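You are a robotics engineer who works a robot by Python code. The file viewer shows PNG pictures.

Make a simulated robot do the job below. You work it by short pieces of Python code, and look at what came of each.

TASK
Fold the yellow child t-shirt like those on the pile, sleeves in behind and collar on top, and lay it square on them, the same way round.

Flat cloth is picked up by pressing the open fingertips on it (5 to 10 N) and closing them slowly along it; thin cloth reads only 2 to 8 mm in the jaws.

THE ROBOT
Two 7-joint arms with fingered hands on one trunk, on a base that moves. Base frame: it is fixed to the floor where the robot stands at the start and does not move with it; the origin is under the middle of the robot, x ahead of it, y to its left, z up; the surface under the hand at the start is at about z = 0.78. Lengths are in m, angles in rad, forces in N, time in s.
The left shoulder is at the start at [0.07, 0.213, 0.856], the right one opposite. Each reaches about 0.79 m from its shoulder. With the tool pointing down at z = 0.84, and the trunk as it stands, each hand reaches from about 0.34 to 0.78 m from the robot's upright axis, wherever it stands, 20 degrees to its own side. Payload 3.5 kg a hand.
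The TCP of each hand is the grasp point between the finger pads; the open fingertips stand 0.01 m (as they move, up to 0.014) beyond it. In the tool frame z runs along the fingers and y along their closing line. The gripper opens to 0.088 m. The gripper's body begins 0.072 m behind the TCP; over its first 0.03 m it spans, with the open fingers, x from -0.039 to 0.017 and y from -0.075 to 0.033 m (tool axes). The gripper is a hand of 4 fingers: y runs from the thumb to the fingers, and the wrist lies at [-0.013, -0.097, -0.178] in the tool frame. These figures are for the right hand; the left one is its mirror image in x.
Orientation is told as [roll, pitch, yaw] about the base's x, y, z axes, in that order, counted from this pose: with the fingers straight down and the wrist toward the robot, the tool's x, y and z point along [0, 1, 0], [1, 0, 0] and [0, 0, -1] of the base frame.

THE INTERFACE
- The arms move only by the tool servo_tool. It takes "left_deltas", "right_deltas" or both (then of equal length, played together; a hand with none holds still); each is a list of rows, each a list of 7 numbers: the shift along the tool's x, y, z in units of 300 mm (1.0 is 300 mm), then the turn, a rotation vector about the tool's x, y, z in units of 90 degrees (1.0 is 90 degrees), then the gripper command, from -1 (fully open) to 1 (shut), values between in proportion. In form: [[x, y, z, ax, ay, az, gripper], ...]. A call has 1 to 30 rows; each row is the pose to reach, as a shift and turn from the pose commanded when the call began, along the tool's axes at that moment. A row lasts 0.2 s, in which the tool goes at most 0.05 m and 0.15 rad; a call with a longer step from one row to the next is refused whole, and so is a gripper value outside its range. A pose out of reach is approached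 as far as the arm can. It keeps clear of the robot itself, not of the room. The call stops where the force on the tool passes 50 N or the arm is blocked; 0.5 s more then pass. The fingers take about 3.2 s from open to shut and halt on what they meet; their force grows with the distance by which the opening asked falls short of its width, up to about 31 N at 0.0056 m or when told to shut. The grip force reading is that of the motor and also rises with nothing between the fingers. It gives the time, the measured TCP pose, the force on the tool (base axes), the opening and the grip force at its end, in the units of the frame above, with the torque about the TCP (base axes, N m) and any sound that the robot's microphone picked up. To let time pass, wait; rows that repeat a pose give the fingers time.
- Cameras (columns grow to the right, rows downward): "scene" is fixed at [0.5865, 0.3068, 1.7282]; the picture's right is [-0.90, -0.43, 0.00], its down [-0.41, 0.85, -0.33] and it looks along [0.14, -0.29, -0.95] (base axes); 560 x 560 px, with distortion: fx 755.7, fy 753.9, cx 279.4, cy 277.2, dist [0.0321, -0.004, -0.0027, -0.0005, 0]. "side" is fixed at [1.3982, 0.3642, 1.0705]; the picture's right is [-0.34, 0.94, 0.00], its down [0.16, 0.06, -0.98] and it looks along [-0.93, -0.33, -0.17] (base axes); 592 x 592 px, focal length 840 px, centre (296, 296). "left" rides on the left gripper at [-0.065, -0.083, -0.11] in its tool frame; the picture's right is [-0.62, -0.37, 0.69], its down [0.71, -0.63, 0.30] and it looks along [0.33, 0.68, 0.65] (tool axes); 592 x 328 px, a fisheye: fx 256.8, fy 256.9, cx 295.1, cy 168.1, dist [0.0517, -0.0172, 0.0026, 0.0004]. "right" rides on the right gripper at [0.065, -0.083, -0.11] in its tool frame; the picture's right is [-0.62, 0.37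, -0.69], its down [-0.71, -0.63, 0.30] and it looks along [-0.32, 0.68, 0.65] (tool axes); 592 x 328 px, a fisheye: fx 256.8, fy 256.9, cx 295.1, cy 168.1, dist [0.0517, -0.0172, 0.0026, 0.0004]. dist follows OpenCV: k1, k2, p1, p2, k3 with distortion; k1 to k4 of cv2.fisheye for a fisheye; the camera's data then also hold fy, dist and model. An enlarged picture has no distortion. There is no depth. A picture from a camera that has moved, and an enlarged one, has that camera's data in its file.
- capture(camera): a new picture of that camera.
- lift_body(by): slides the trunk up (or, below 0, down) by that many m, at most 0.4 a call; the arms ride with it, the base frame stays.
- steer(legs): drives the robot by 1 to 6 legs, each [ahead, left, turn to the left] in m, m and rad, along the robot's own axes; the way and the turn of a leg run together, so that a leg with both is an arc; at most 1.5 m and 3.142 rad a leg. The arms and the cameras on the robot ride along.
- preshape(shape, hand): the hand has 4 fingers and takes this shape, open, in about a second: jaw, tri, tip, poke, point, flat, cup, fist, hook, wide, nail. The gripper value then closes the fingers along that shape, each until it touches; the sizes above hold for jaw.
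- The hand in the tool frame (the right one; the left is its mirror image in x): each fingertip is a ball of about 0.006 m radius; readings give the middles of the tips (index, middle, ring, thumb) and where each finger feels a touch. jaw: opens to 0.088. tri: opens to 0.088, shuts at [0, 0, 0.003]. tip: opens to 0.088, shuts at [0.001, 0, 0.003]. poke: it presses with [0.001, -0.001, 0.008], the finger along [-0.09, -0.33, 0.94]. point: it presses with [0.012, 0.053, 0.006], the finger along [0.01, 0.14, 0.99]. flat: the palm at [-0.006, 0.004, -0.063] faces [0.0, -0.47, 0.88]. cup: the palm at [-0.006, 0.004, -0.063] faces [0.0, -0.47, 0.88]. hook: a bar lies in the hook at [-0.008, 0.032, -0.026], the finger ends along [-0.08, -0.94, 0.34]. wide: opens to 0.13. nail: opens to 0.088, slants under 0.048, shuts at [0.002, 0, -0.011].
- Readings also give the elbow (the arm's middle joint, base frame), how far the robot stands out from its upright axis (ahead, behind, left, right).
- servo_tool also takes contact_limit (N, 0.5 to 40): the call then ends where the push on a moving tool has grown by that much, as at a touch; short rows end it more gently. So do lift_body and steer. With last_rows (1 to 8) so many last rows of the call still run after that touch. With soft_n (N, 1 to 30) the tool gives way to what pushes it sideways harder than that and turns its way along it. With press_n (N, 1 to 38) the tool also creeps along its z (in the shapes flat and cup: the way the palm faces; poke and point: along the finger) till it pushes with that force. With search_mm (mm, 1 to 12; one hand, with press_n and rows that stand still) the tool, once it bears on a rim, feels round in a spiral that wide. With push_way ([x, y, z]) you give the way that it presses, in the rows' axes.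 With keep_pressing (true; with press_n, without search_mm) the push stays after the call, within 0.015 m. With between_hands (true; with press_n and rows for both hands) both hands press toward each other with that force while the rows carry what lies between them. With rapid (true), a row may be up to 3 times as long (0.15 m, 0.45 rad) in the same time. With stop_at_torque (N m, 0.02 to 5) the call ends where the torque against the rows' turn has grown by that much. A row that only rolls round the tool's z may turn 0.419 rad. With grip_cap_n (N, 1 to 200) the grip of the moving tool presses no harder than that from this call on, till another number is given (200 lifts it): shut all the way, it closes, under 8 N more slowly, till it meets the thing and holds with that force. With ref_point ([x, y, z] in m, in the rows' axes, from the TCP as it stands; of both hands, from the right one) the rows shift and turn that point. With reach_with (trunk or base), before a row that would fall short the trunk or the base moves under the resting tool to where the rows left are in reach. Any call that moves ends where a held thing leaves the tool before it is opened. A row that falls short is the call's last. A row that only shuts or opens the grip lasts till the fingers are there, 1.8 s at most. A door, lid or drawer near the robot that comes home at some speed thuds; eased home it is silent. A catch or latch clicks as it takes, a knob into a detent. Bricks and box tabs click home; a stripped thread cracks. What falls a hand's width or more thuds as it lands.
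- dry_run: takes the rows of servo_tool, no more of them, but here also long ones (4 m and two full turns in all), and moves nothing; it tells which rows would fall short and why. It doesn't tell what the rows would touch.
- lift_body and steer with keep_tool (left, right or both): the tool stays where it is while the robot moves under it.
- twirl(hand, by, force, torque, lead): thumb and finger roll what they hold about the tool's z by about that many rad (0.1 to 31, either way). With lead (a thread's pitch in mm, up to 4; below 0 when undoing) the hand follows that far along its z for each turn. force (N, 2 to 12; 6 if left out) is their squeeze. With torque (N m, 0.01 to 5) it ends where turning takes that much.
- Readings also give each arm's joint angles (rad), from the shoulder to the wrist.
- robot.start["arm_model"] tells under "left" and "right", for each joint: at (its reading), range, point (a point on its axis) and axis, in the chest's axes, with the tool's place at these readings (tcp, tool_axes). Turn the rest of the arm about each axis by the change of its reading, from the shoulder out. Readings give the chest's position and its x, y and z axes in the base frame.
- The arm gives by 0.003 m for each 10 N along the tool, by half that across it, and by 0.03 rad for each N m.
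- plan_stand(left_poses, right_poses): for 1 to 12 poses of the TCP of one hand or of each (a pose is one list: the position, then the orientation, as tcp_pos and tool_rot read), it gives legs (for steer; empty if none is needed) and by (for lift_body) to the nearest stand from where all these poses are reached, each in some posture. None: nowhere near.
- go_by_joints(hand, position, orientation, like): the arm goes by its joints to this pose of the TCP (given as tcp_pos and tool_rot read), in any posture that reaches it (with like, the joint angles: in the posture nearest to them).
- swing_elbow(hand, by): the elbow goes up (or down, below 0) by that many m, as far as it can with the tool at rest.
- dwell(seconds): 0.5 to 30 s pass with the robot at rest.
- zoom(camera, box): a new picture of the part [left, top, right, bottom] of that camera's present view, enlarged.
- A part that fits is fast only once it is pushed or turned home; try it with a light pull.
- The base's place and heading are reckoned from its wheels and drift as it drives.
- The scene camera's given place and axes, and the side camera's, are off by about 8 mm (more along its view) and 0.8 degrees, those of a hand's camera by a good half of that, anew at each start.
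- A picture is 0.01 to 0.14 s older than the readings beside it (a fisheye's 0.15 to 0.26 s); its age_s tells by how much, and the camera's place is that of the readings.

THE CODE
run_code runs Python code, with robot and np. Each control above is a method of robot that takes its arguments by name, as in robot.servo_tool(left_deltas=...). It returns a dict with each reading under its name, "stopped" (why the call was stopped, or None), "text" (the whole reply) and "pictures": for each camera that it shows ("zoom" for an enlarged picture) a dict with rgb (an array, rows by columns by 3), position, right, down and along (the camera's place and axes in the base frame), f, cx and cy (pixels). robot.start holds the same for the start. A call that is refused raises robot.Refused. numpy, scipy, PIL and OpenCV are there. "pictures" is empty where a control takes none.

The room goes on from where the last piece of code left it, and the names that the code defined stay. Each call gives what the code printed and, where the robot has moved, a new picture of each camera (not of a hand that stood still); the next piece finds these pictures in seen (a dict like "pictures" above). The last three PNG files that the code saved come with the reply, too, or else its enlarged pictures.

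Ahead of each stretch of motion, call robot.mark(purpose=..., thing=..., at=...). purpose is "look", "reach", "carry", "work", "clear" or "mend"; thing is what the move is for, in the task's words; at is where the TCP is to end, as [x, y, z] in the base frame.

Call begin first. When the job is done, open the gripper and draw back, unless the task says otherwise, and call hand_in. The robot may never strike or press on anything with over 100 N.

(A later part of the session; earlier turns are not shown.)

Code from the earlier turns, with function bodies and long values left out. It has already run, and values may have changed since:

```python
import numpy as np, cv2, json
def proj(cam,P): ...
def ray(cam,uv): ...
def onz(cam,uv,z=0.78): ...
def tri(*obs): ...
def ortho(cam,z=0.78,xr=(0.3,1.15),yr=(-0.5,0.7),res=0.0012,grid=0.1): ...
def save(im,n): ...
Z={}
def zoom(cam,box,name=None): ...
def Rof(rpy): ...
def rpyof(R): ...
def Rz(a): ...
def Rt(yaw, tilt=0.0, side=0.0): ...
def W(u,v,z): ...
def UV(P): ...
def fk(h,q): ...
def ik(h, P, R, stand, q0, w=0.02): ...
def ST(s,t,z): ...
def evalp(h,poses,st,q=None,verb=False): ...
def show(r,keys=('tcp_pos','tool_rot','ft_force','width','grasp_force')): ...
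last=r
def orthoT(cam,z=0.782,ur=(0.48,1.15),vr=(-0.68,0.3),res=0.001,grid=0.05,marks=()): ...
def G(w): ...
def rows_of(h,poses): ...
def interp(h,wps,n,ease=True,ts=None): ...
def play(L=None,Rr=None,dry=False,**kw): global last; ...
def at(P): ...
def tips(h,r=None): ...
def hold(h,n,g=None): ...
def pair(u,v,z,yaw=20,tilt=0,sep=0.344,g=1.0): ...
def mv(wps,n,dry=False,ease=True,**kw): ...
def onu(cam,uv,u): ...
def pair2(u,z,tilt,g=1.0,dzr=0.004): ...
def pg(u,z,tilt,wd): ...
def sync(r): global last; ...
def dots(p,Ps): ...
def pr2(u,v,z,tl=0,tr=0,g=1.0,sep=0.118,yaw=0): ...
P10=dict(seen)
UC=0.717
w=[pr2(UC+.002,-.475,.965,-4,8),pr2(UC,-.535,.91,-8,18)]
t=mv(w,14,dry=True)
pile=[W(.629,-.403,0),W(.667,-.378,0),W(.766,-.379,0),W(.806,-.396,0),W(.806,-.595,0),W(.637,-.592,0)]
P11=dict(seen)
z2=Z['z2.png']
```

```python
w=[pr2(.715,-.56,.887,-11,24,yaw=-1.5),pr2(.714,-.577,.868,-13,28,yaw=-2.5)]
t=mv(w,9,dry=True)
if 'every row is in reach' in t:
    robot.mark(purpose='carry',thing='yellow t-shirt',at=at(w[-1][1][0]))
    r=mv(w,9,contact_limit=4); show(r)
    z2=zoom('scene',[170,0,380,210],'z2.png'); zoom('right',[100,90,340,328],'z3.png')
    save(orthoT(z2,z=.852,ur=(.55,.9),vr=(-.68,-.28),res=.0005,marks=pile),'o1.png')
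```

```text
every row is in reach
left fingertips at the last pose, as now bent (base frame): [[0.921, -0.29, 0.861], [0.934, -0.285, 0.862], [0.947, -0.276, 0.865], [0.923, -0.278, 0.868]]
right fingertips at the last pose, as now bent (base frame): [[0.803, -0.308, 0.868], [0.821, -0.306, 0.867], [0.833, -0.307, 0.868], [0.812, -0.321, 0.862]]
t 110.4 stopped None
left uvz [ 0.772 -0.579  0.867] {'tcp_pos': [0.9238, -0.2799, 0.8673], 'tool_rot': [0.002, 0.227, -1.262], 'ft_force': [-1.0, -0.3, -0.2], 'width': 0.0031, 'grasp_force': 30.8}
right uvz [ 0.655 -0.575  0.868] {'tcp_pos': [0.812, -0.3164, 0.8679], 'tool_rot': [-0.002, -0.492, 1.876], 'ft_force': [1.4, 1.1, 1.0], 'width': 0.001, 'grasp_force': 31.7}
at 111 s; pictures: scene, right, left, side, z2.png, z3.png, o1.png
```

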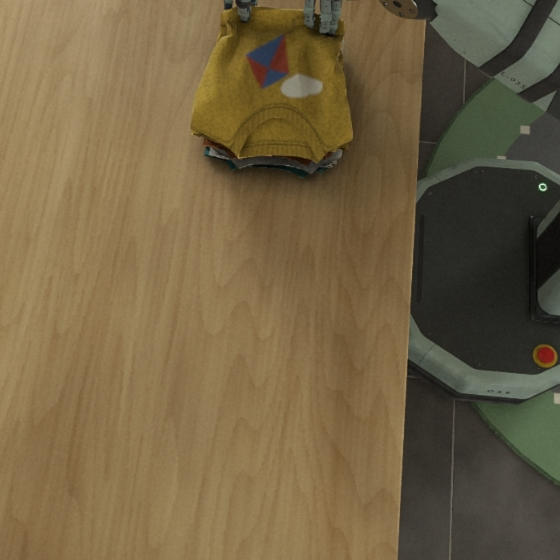

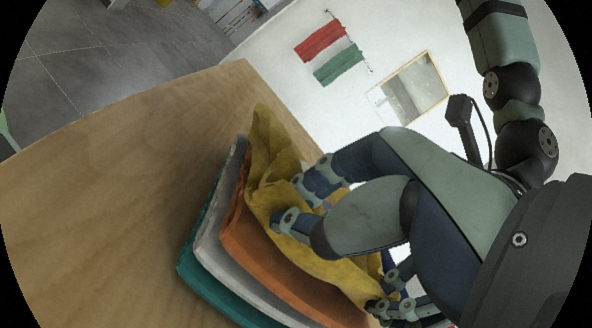

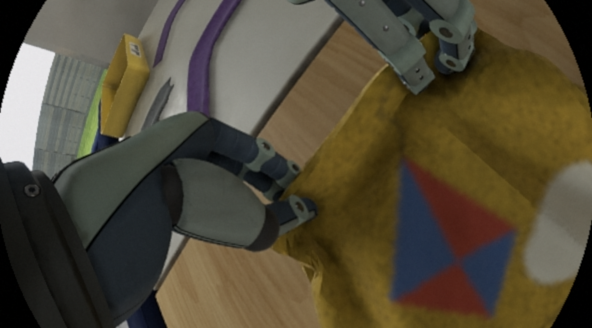

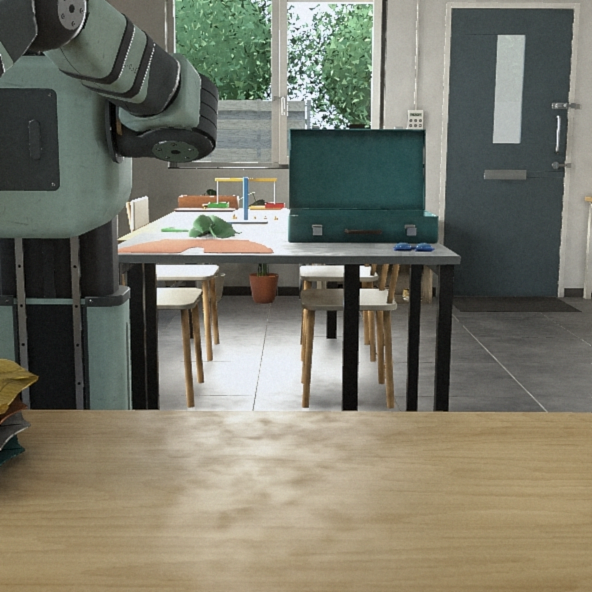

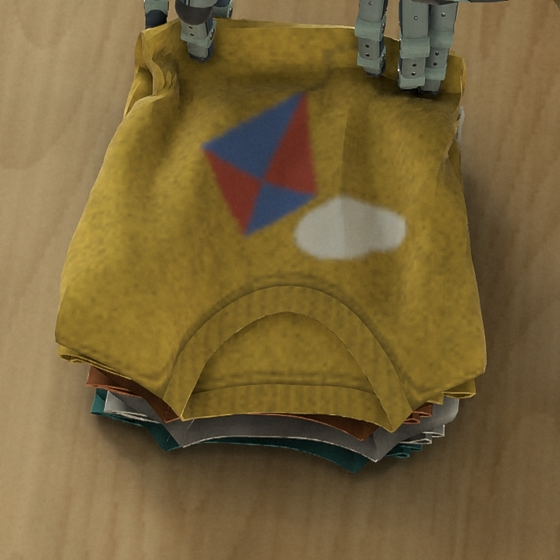

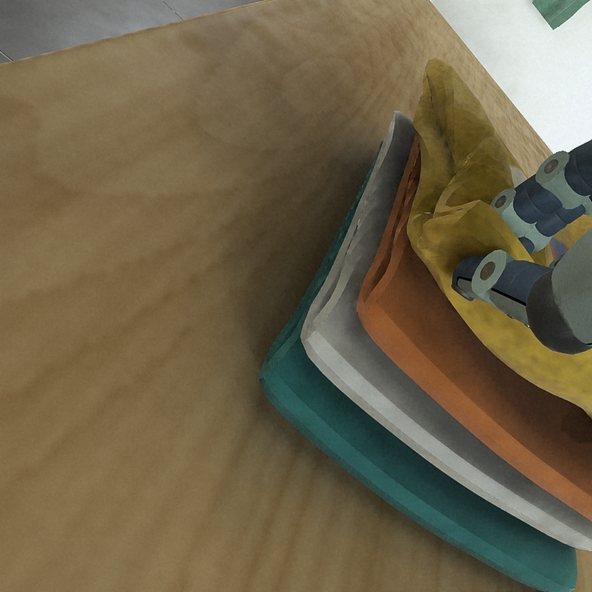

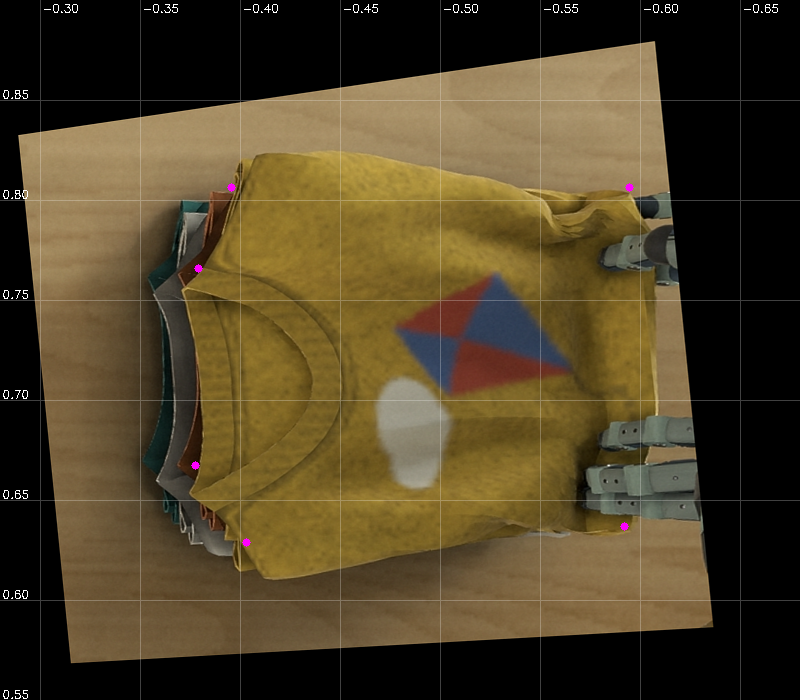

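```python
robot.mark(purpose='clear',thing='yellow t-shirt',at=at(W(.655,-.64,.94)))
w=[pr2(.714,-.580,.869,-13,28,g=G(.014),yaw=-2.5),pr2(.714,-.587,.872,-13,28,g=G(.032),yaw=-2.5)]
r=mv(w,7,ease=False); show(r)
w=[pr2(.714,-.60,.882,-12,27,g=G(.036),yaw=-2.5),pr2(.712,-.625,.935,-4,18,g=G(.045),yaw=-2.5)]
t=mv(w,10,dry=True)
r=mv(w,10); show(r)
z2=zoom('scene',[170,0,380,210],'z2.png'); zoom('right',[100,40,380,320],'z3.png')
save(orthoT(z2,z=.855,ur=(.55,.9),vr=(-.68,-.28),res=.0005,marks=pile),'o1.png')
```

```text
t 114.1 stopped None
left uvz [ 0.773 -0.59   0.871] {'tcp_pos': [0.9284, -0.2895, 0.8713], 'tool_rot': [0.0, 0.227, -1.262], 'ft_force': [0.1, -0.1, -0.1], 'width': 0.0312, 'grasp_force': 0.1}
right uvz [ 0.655 -0.585  0.871] {'tcp_pos': [0.8152, -0.3254, 0.8713], 'tool_rot': [-0.002, -0.492, 1.874], 'ft_force': [-0.2, 0.0, 0.1], 'width': 0.0322, 'grasp_force': 0.1}
every row is in reach
left fingertips at the last pose, as now bent (base frame): [[0.94, -0.347, 0.928], [0.954, -0.344, 0.929], [0.967, -0.34, 0.931], [0.932, -0.304, 0.933]]
right fingertips at the last pose, as now bent (base frame): [[0.815, -0.343, 0.938], [0.828, -0.338, 0.938], [0.842, -0.335, 0.941], [0.832, -0.382, 0.925]]
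t 117.1 stopped None
left uvz [ 0.771 -0.627  0.933] {'tcp_pos': [0.9391, -0.3255, 0.9332], 'tool_rot': [0.002, 0.07, -1.262], 'ft_force': [0.0, -0.2, -0.1], 'width': 0.0437, 'grasp_force': 0.1}
right uvz [ 0.652 -0.622  0.934] {'tcp_pos': [0.8254, -0.3615, 0.9338], 'tool_rot': [0.002, -0.314, 1.873], 'ft_force': [0.1, 0.0, -0.1], 'width': 0.0437, 'grasp_force': 0.1}
at 117 s; pictures: scene, right, left, side, z2.png, z3.png, o1.png
```

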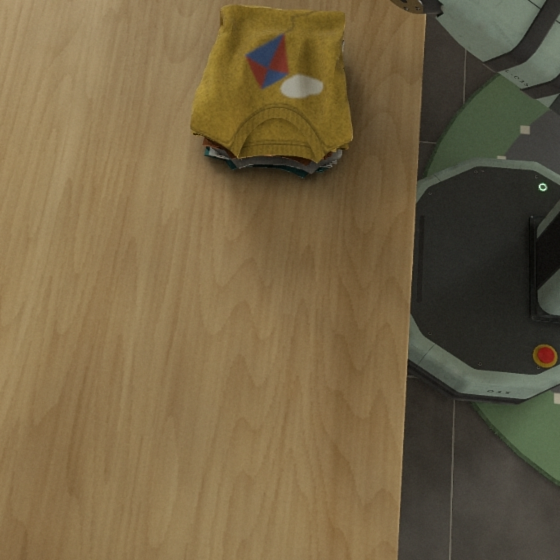

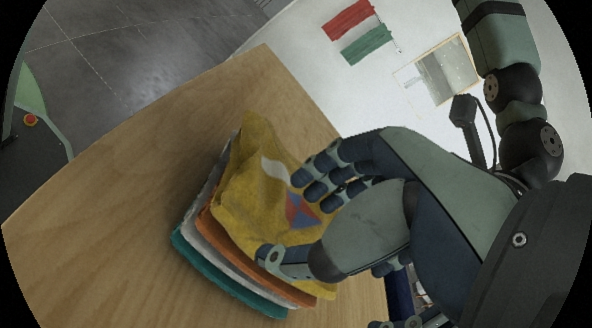

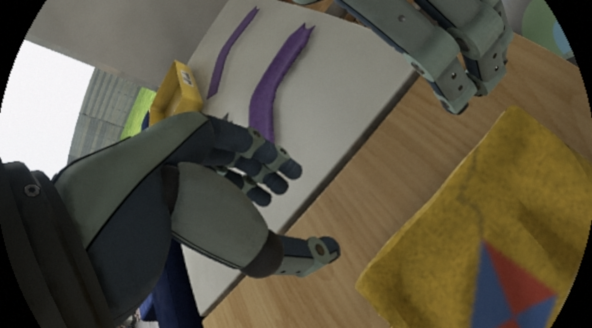

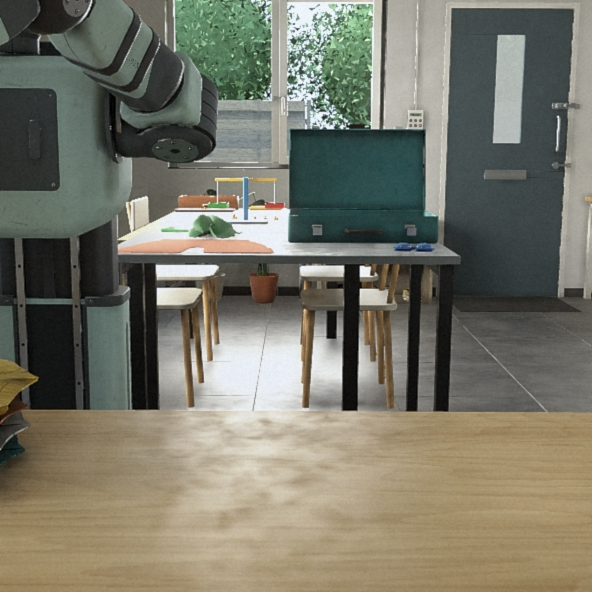

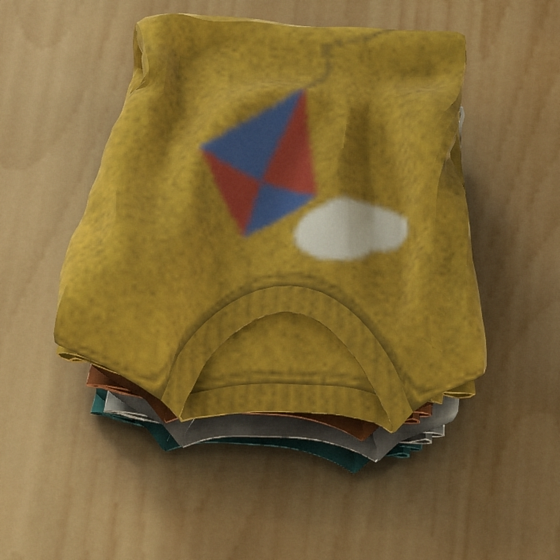

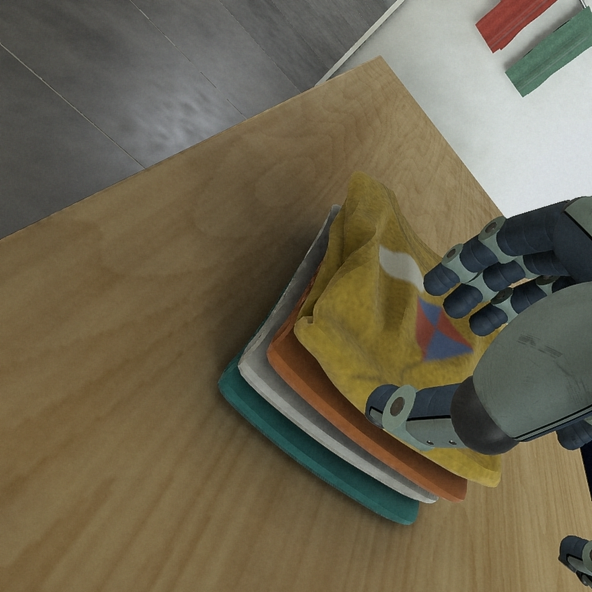

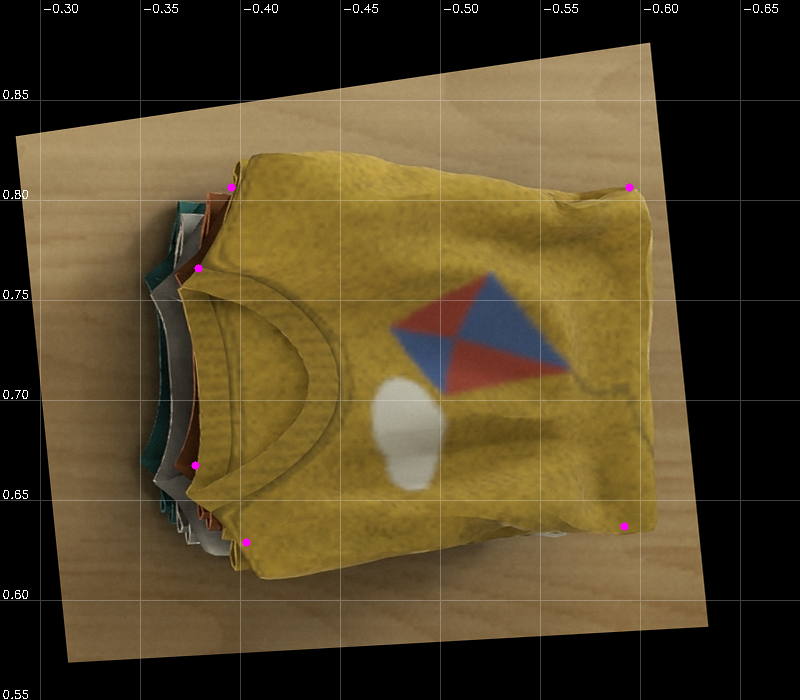

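```python
P12=dict(seen)
a=zoom('scene',[180,85,270,175],'z1.png'); b=zoom('scene',[280,85,370,175],'z2.png'); c=zoom('right',[180,100,320,240],'z3.png')
d=zoom('side',[0,345,100,445])
for n,o in (('near shoulder',((b,(455,330)),(c,(297,45)))),):
    P,e=tri(*o); print(n,UV(P),e)
print(onu(P12['side'],(2,359),.63),onu(P12['side'],(39,377),.655),onu(P12['side'],(27,405),.667))
```

```text
near shoulder [ 0.608 -0.409  0.863] [np.float64(0.0018619754444702727), np.float64(0.0018619754444703452)]
[ 0.63  -0.422  0.864] [ 0.655 -0.379  0.853] [ 0.667 -0.388  0.829]
at 117 s; pictures: z1.png, z2.png, z3.png
```

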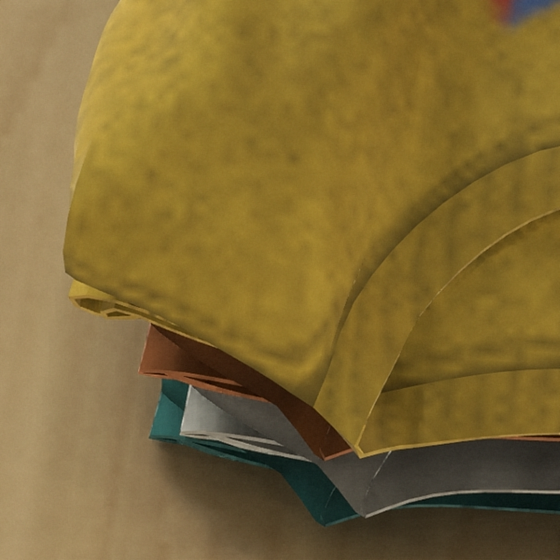

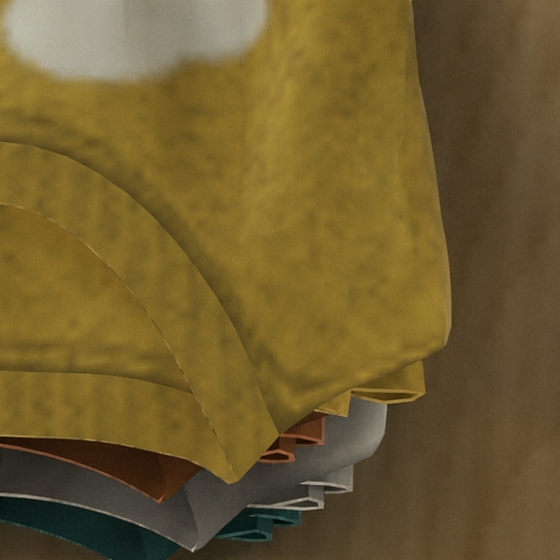

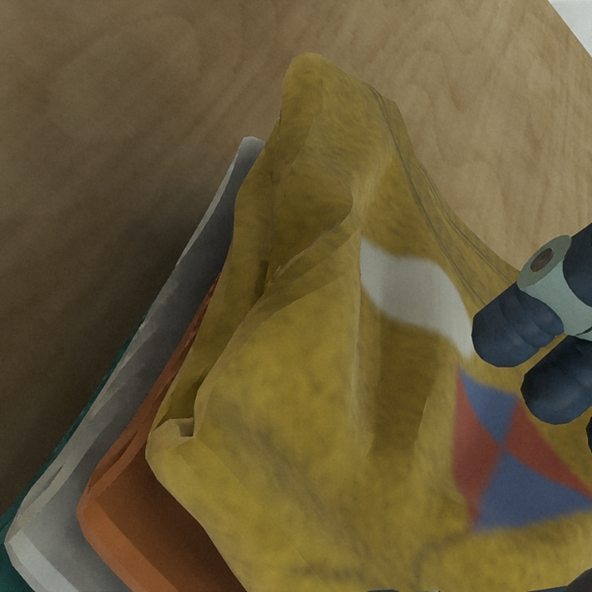

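```python
L=interp('left',[(W(.825,-.50,.925),Rt(-70),G(.03)),(W(.851,-.44,.89),Rt(-70),G(.022)),(W(.853,-.435,.850),Rt(-70),G(.022))],15)
Rr=interp('right',[(W(.595,-.505,.925),Rt(110,6),G(.03)),(W(.565,-.447,.89),Rt(110),G(.014)),(W(.563,-.442,.847),Rt(110),G(.014))],15)
t=play(L,Rr,dry=True)
if 'every row is in reach' in t:
    robot.mark(purpose='reach',thing='yellow t-shirt',at=at(Rr[-1][0]))
    r=play(L,Rr); show(r)
    z2=zoom('scene',[160,0,400,240],'z2.png')
    save(orthoT(z2,z=.852,ur=(.53,.9),vr=(-.68,-.28),res=.0005,marks=pile+list(tips('left'))+list(tips('right'))),'o1.png')
```

```text
every row is in reach
left fingertips at the last pose, as now bent (base frame): [[0.955, -0.145, 0.845], [0.968, -0.14, 0.846], [0.981, -0.135, 0.849], [0.94, -0.089, 0.847]]
right fingertips at the last pose, as now bent (base frame): [[0.666, -0.198, 0.843], [0.679, -0.193, 0.843], [0.692, -0.188, 0.846], [0.69, -0.25, 0.844]]
t 120.6 stopped None
left uvz [ 0.852 -0.434  0.848] {'tcp_pos': [0.9493, -0.1169, 0.8484], 'tool_rot': [0.0, 0.002, -1.22], 'ft_force': [-0.4, -0.2, 0.0], 'width': 0.0221, 'grasp_force': 0.1}
right uvz [ 0.562 -0.442  0.846] {'tcp_pos': [0.6797, -0.2229, 0.8463], 'tool_rot': [-0.002, -0.005, 1.914], 'ft_force': [0.0, -0.1, 0.0], 'width': 0.0132, 'grasp_force': 0.1}
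at 121 s; pictures: scene, right, left, side, z2.png, o1.png
```

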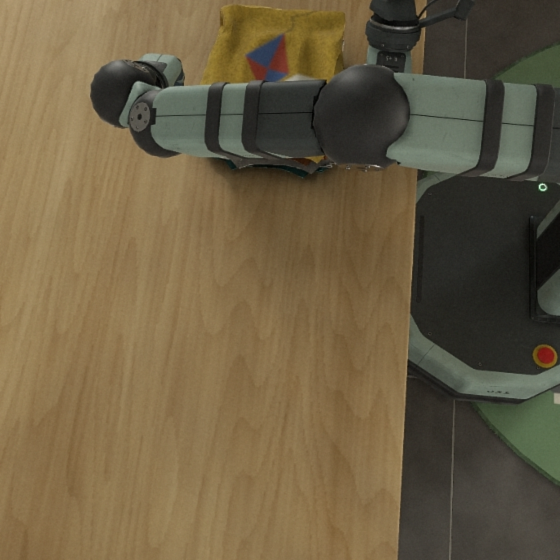

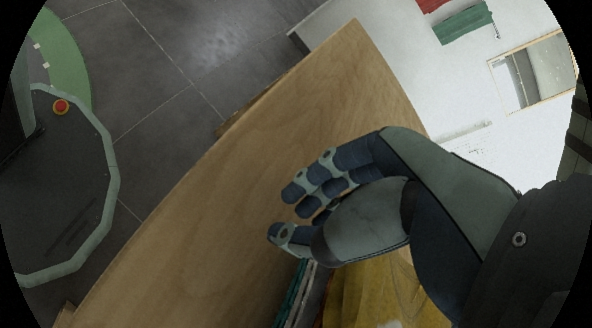

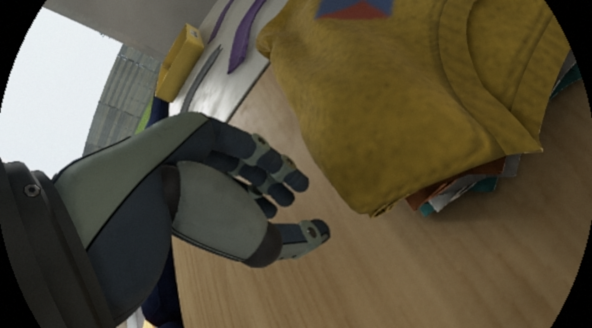

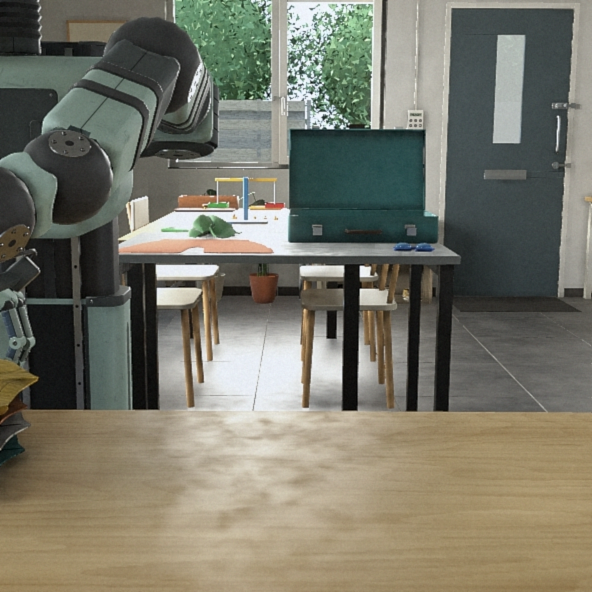

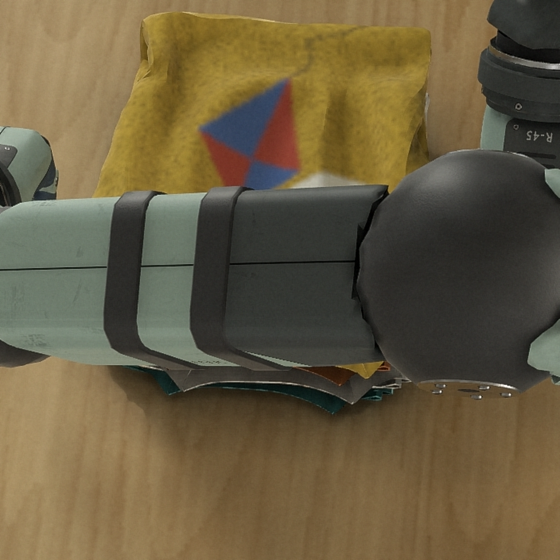

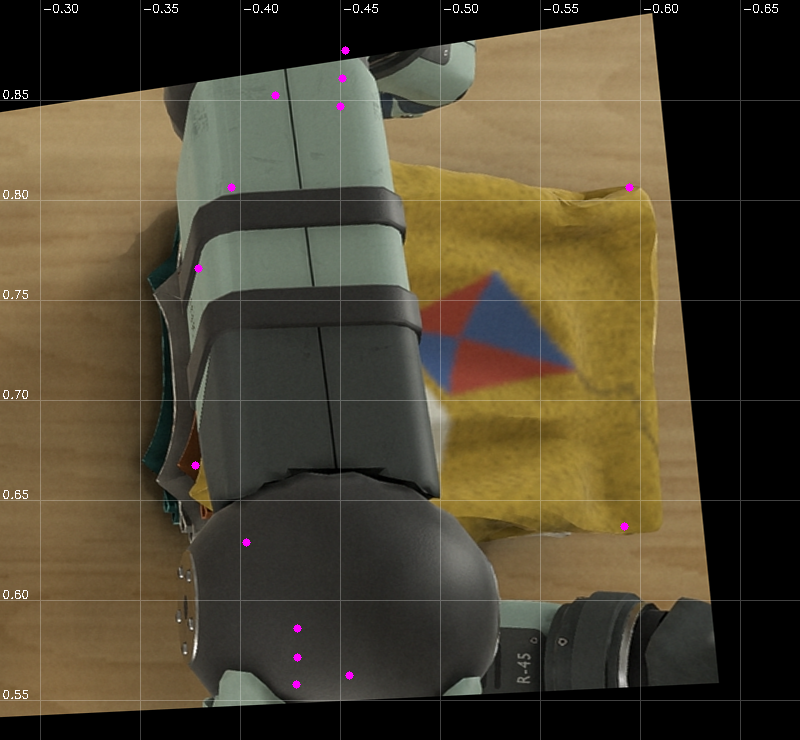

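```python
PL0=dict(seen)
L=interp('left',[(W(.811,-.435,.851),Rt(-70),G(.022))],9)
Rr=interp('right',[(W(.602,-.440,.849),Rt(110),G(.014))],9)
robot.mark(purpose='work',thing='yellow t-shirt',at=at(Rr[-1][0]))
r=play(L,Rr,contact_limit=3); show(r)
zoom('left',[240,0,568,328],'z1.png'); zoom('side',[0,320,130,450],'z2.png'); zoom('right',[230,150,430,328],'z3.png')
```

```text
t 123.0 stopped stopped in row 9 (left hand): the force on the tool changed by as much as was asked; the commanded pose now lies on the row's line, as far along as the tool got
left uvz [ 0.817 -0.433  0.849] {'tcp_pos': [0.9159, -0.128, 0.8494], 'tool_rot': [0.003, 0.002, -1.221], 'ft_force': [0.7, 0.1, 0.3], 'width': 0.023, 'grasp_force': 0.0}
right uvz [ 0.596 -0.44   0.848] {'tcp_pos': [0.7107, -0.2098, 0.8479], 'tool_rot': [-0.002, -0.005, 1.916], 'ft_force': [-0.6, 0.0, 0.8], 'width': 0.0134, 'grasp_force': 0.2}
at 123 s; pictures: scene, right, left, side, z1.png, z2.png, z3.png
```

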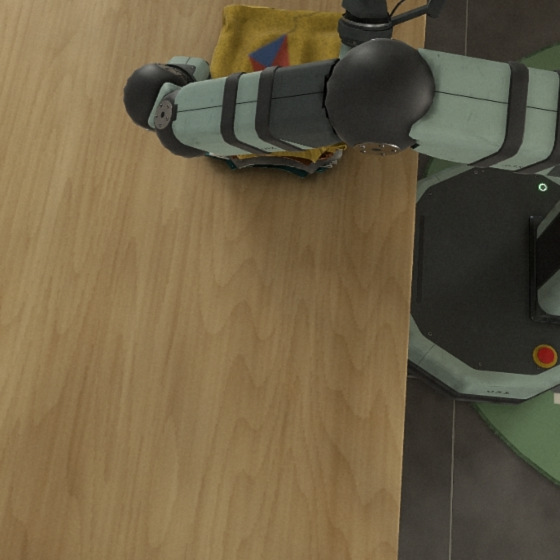

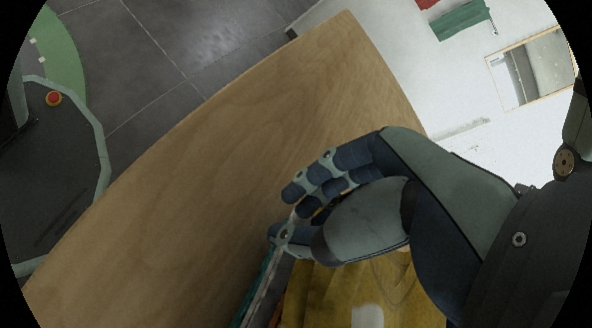

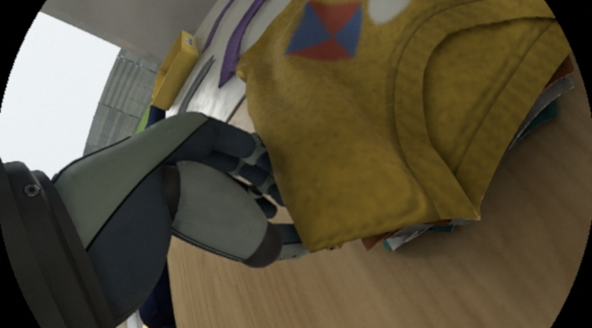

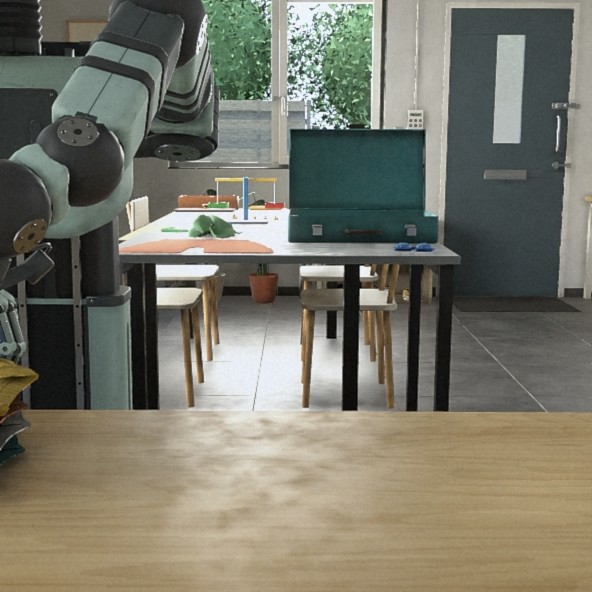

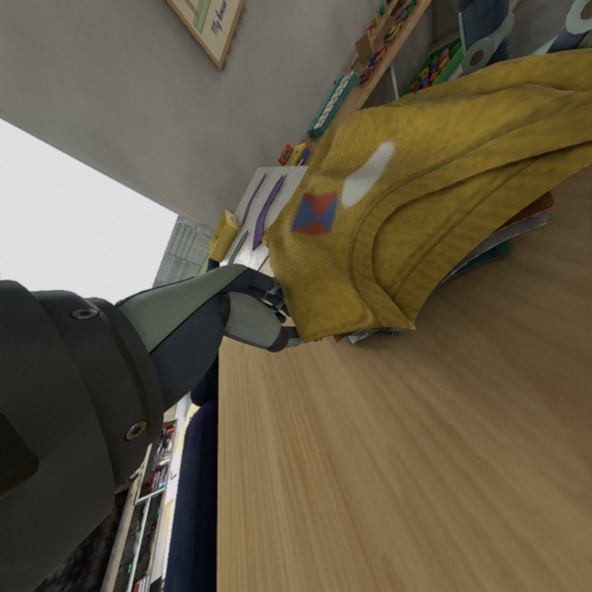

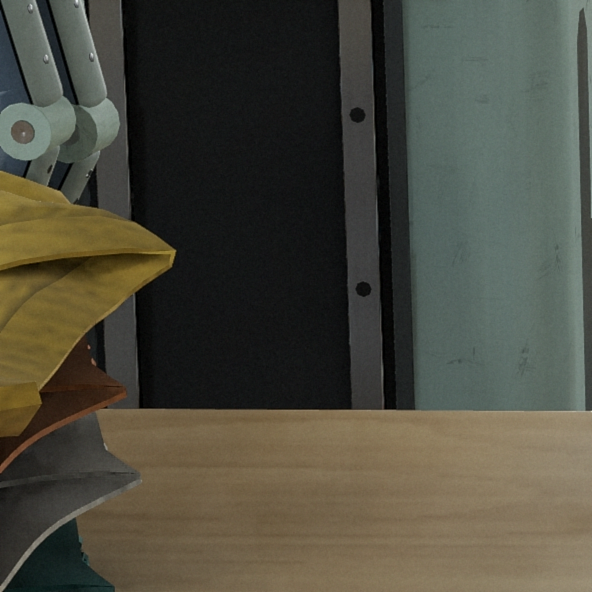

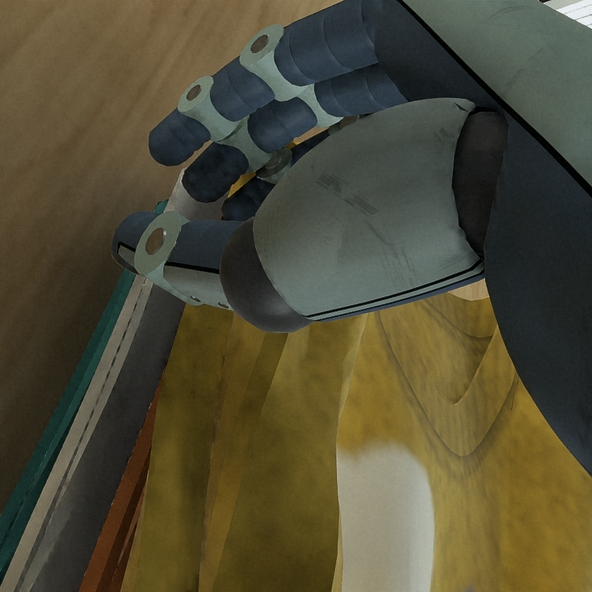

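```python
L=interp('left',[(W(.853,-.435,.850),Rt(-70),G(.022))],7)
Rr=interp('right',[(W(.563,-.442,.847),Rt(110),G(.014))],7)
robot.mark(purpose='clear',thing='yellow t-shirt',at=at(Rr[-1][0]))
r=play(L,Rr); show(r)
PL1={c:robot.capture(camera=c)['pictures'][c] for c in ('scene','left','right','side')}
kw=dict(z=.855,ur=(.68,.9),vr=(-.62,-.32),res=.0005,grid=.02,marks=pile)
save(np.vstack([orthoT(PL0['left'],**kw),orthoT(PL1['left'],**kw)]),'o1.png')
save(np.hstack([cv2.resize(p['right']['rgb'][200:328,260:430],None,fx=3,fy=3,interpolation=cv2.INTER_CUBIC) for p in (PL0,PL1)]),'o2.png')
```

```text
t 125.7 stopped None
left uvz [ 0.853 -0.436  0.85 ] {'tcp_pos': [0.9503, -0.118, 0.8503], 'tool_rot': [-0.003, 0.0, -1.227], 'ft_force': [0.2, 0.2, 0.0], 'width': 0.023, 'grasp_force': 0.1}
right uvz [ 0.563 -0.442  0.848] {'tcp_pos': [0.6802, -0.2231, 0.8475], 'tool_rot': [0.0, 0.002, 1.92], 'ft_force': [0.0, -0.3, 0.0], 'width': 0.0134, 'grasp_force': 0.2}
at 126 s; pictures: scene, right, left, side, o1.png, o2.png
```

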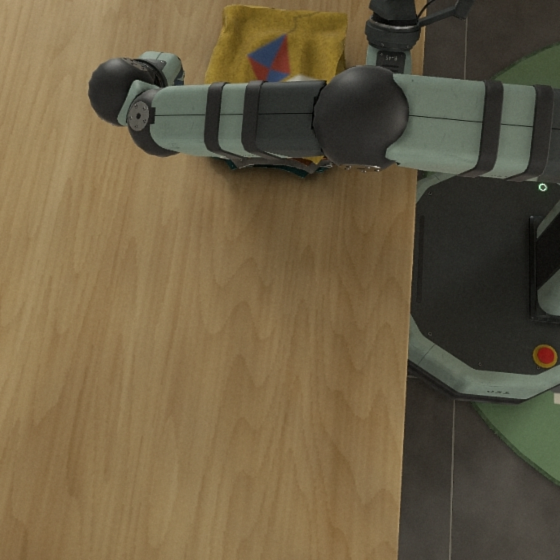

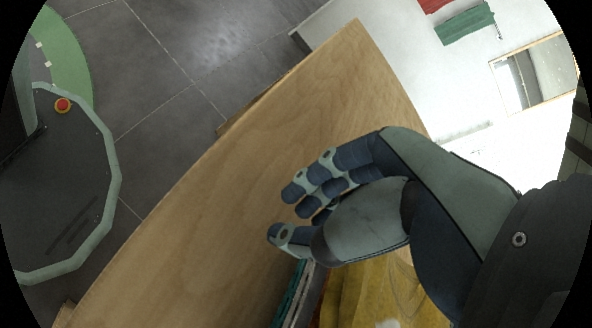

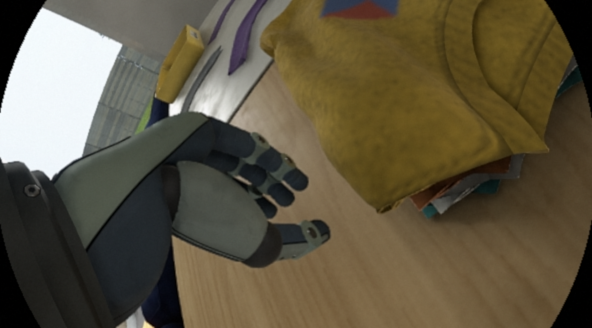

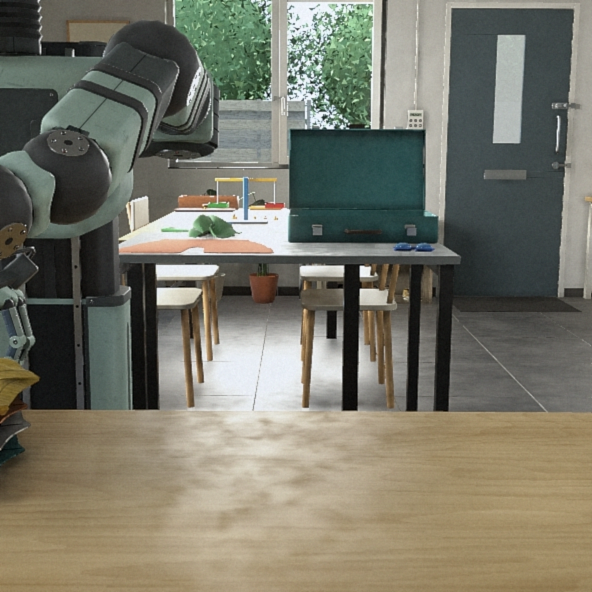

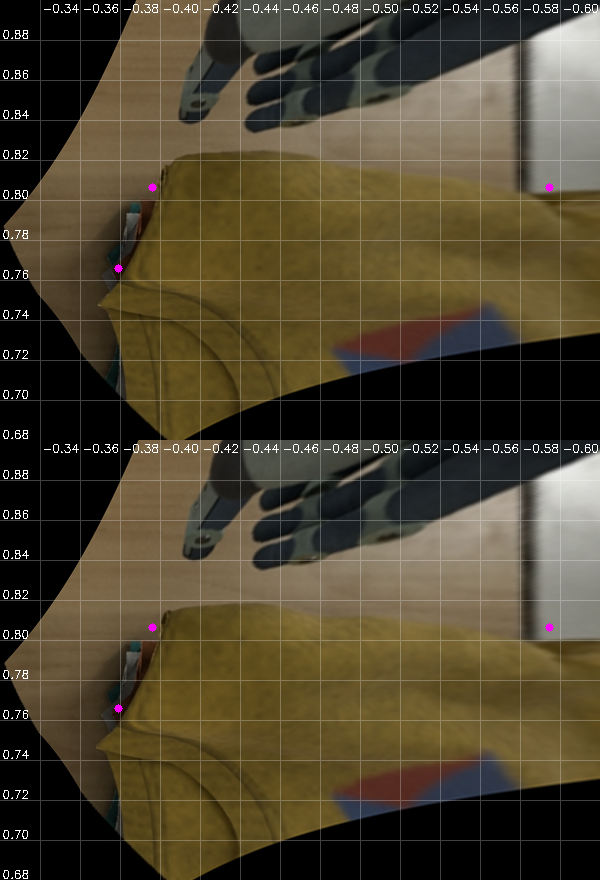

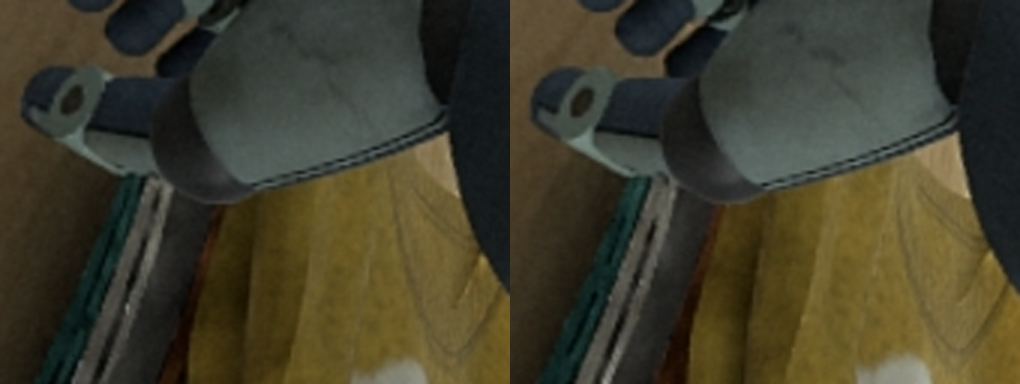

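```python
L=interp('left',[(W(.853,-.425,.915),Rt(-68),G(.04)),(W(.72,-.25,1.0),Rt(-45),-1.0)],15)
Rr=interp('right',[(W(.56,-.45,.91),Rt(108),G(.035)),(W(.57,-.62,1.0),Rt(85),-1.0)],15)
t=play(L,Rr,dry=True)
if 'every row is in reach' in t:
    robot.mark(purpose='clear',thing='yellow t-shirt',at=at(Rr[-1][0]))
    r=play(L,Rr); show(r)
    z2=zoom('scene',[170,0,380,210],'z2.png')
    save(orthoT(z2,z=.855,ur=(.55,.9),vr=(-.68,-.28),res=.0005,marks=pile),'o1.png')
    zoom('side',[0,340,130,470],'z3.png')
```

```text
every row is in reach
left fingertips at the last pose, as now bent (base frame): [[0.771, -0.005, 0.998], [0.781, 0.005, 0.998], [0.791, 0.014, 1.001], [0.75, 0.022, 0.999]]
right fingertips at the last pose, as now bent (base frame): [[0.744, -0.374, 0.998], [0.758, -0.375, 0.998], [0.772, -0.375, 1.001], [0.747, -0.4, 0.998]]
t 129.2 stopped None
left uvz [ 0.72  -0.25   1.001] {'tcp_pos': [0.7625, 0.0112, 1.0008], 'tool_rot': [-0.002, -0.005, -0.789], 'ft_force': [0.1, -0.4, 0.1], 'width': 0.0809, 'grasp_force': 0.1}
right uvz [ 0.57  -0.619  1.   ] {'tcp_pos': [0.7472, -0.3866, 0.9999], 'tool_rot': [0.003, 0.005, 1.487], 'ft_force': [0.1, 0.0, -0.1], 'width': 0.078, 'grasp_force': 0.0}
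at 130 s; pictures: scene, right, left, side, z2.png, o1.png, z3.png
```

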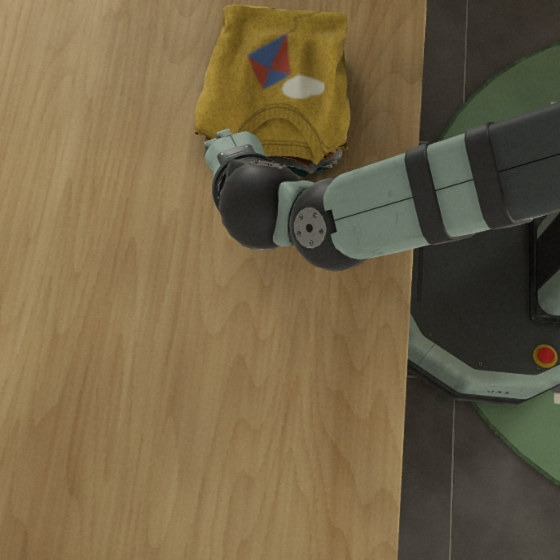

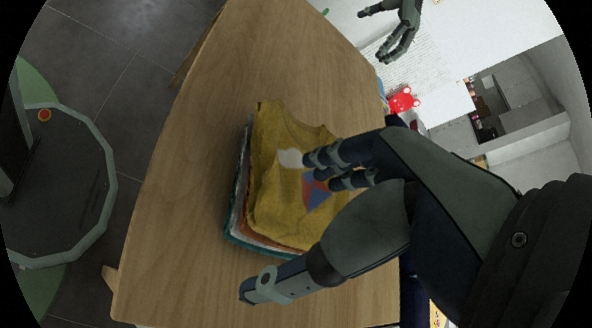

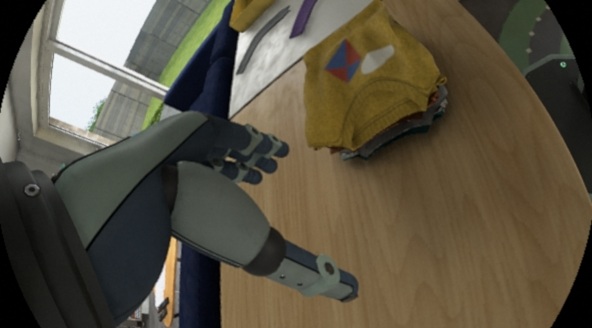

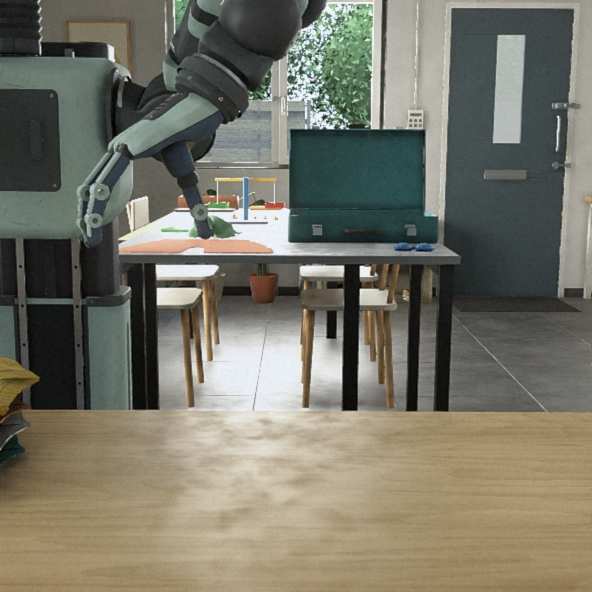

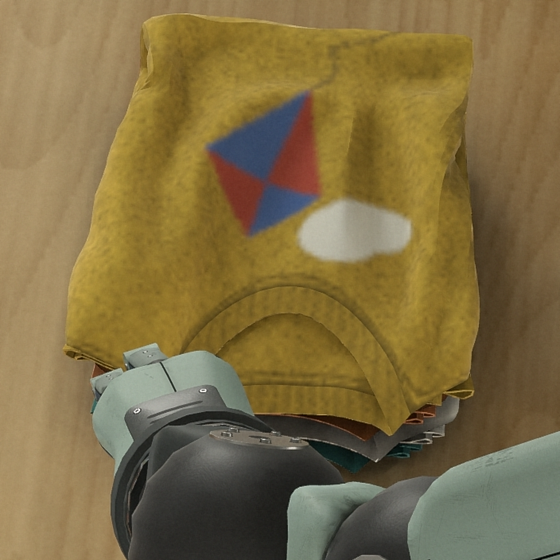

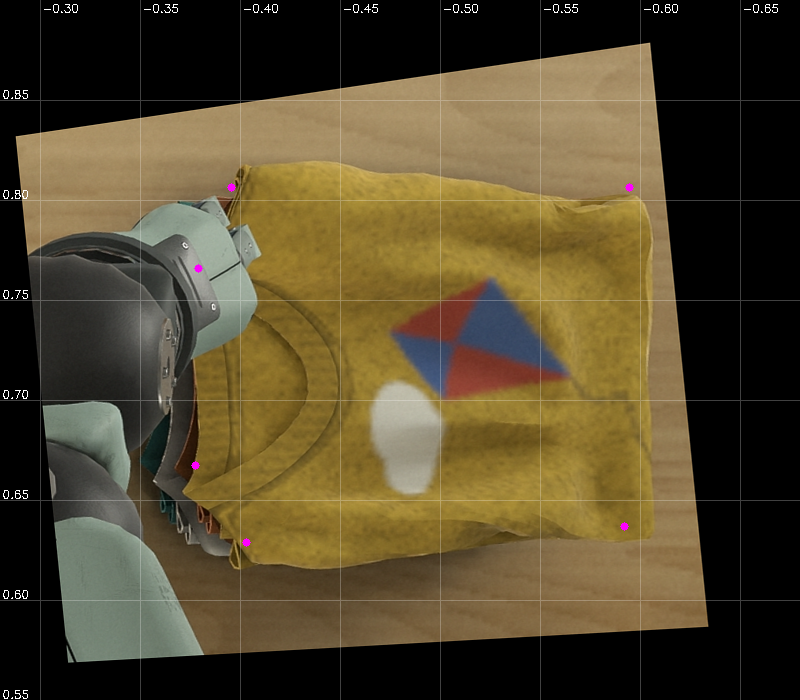

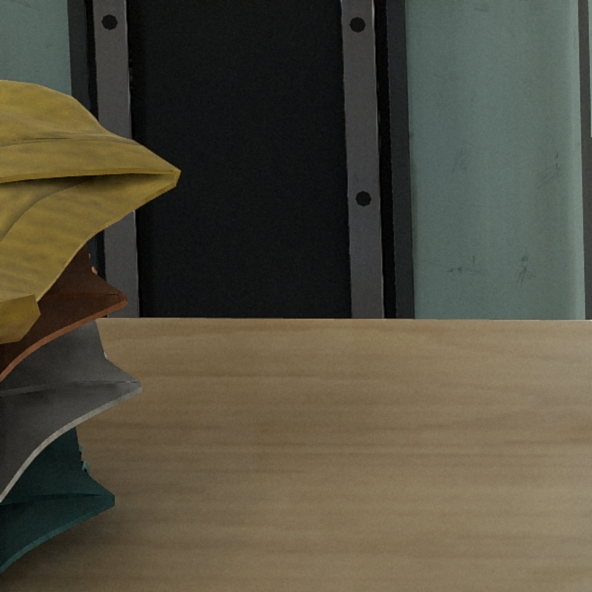

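```python
zoom('left',[290,0,460,170],'z1.png'); zoom('right',[200,90,380,270],'z2.png')
```

```text
at 133 s; pictures: z1.png, z2.png
```

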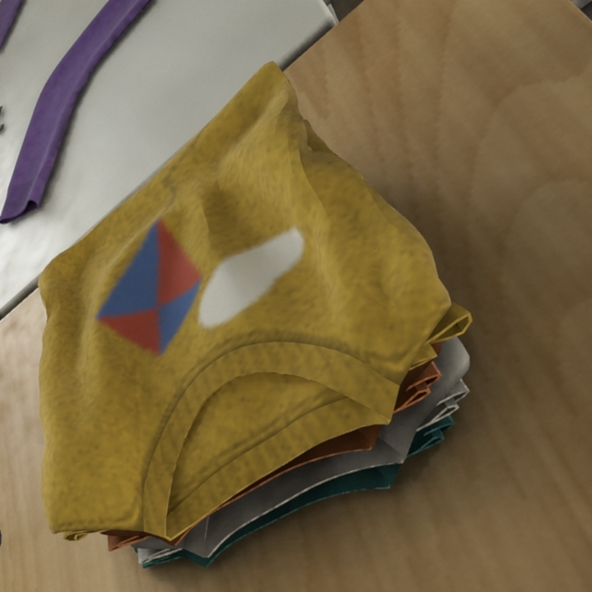

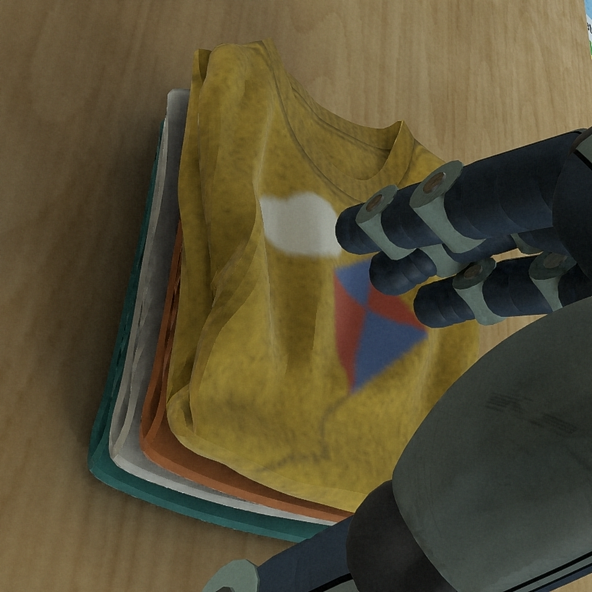

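Request:
hand_in()

```text
Handed in.
```

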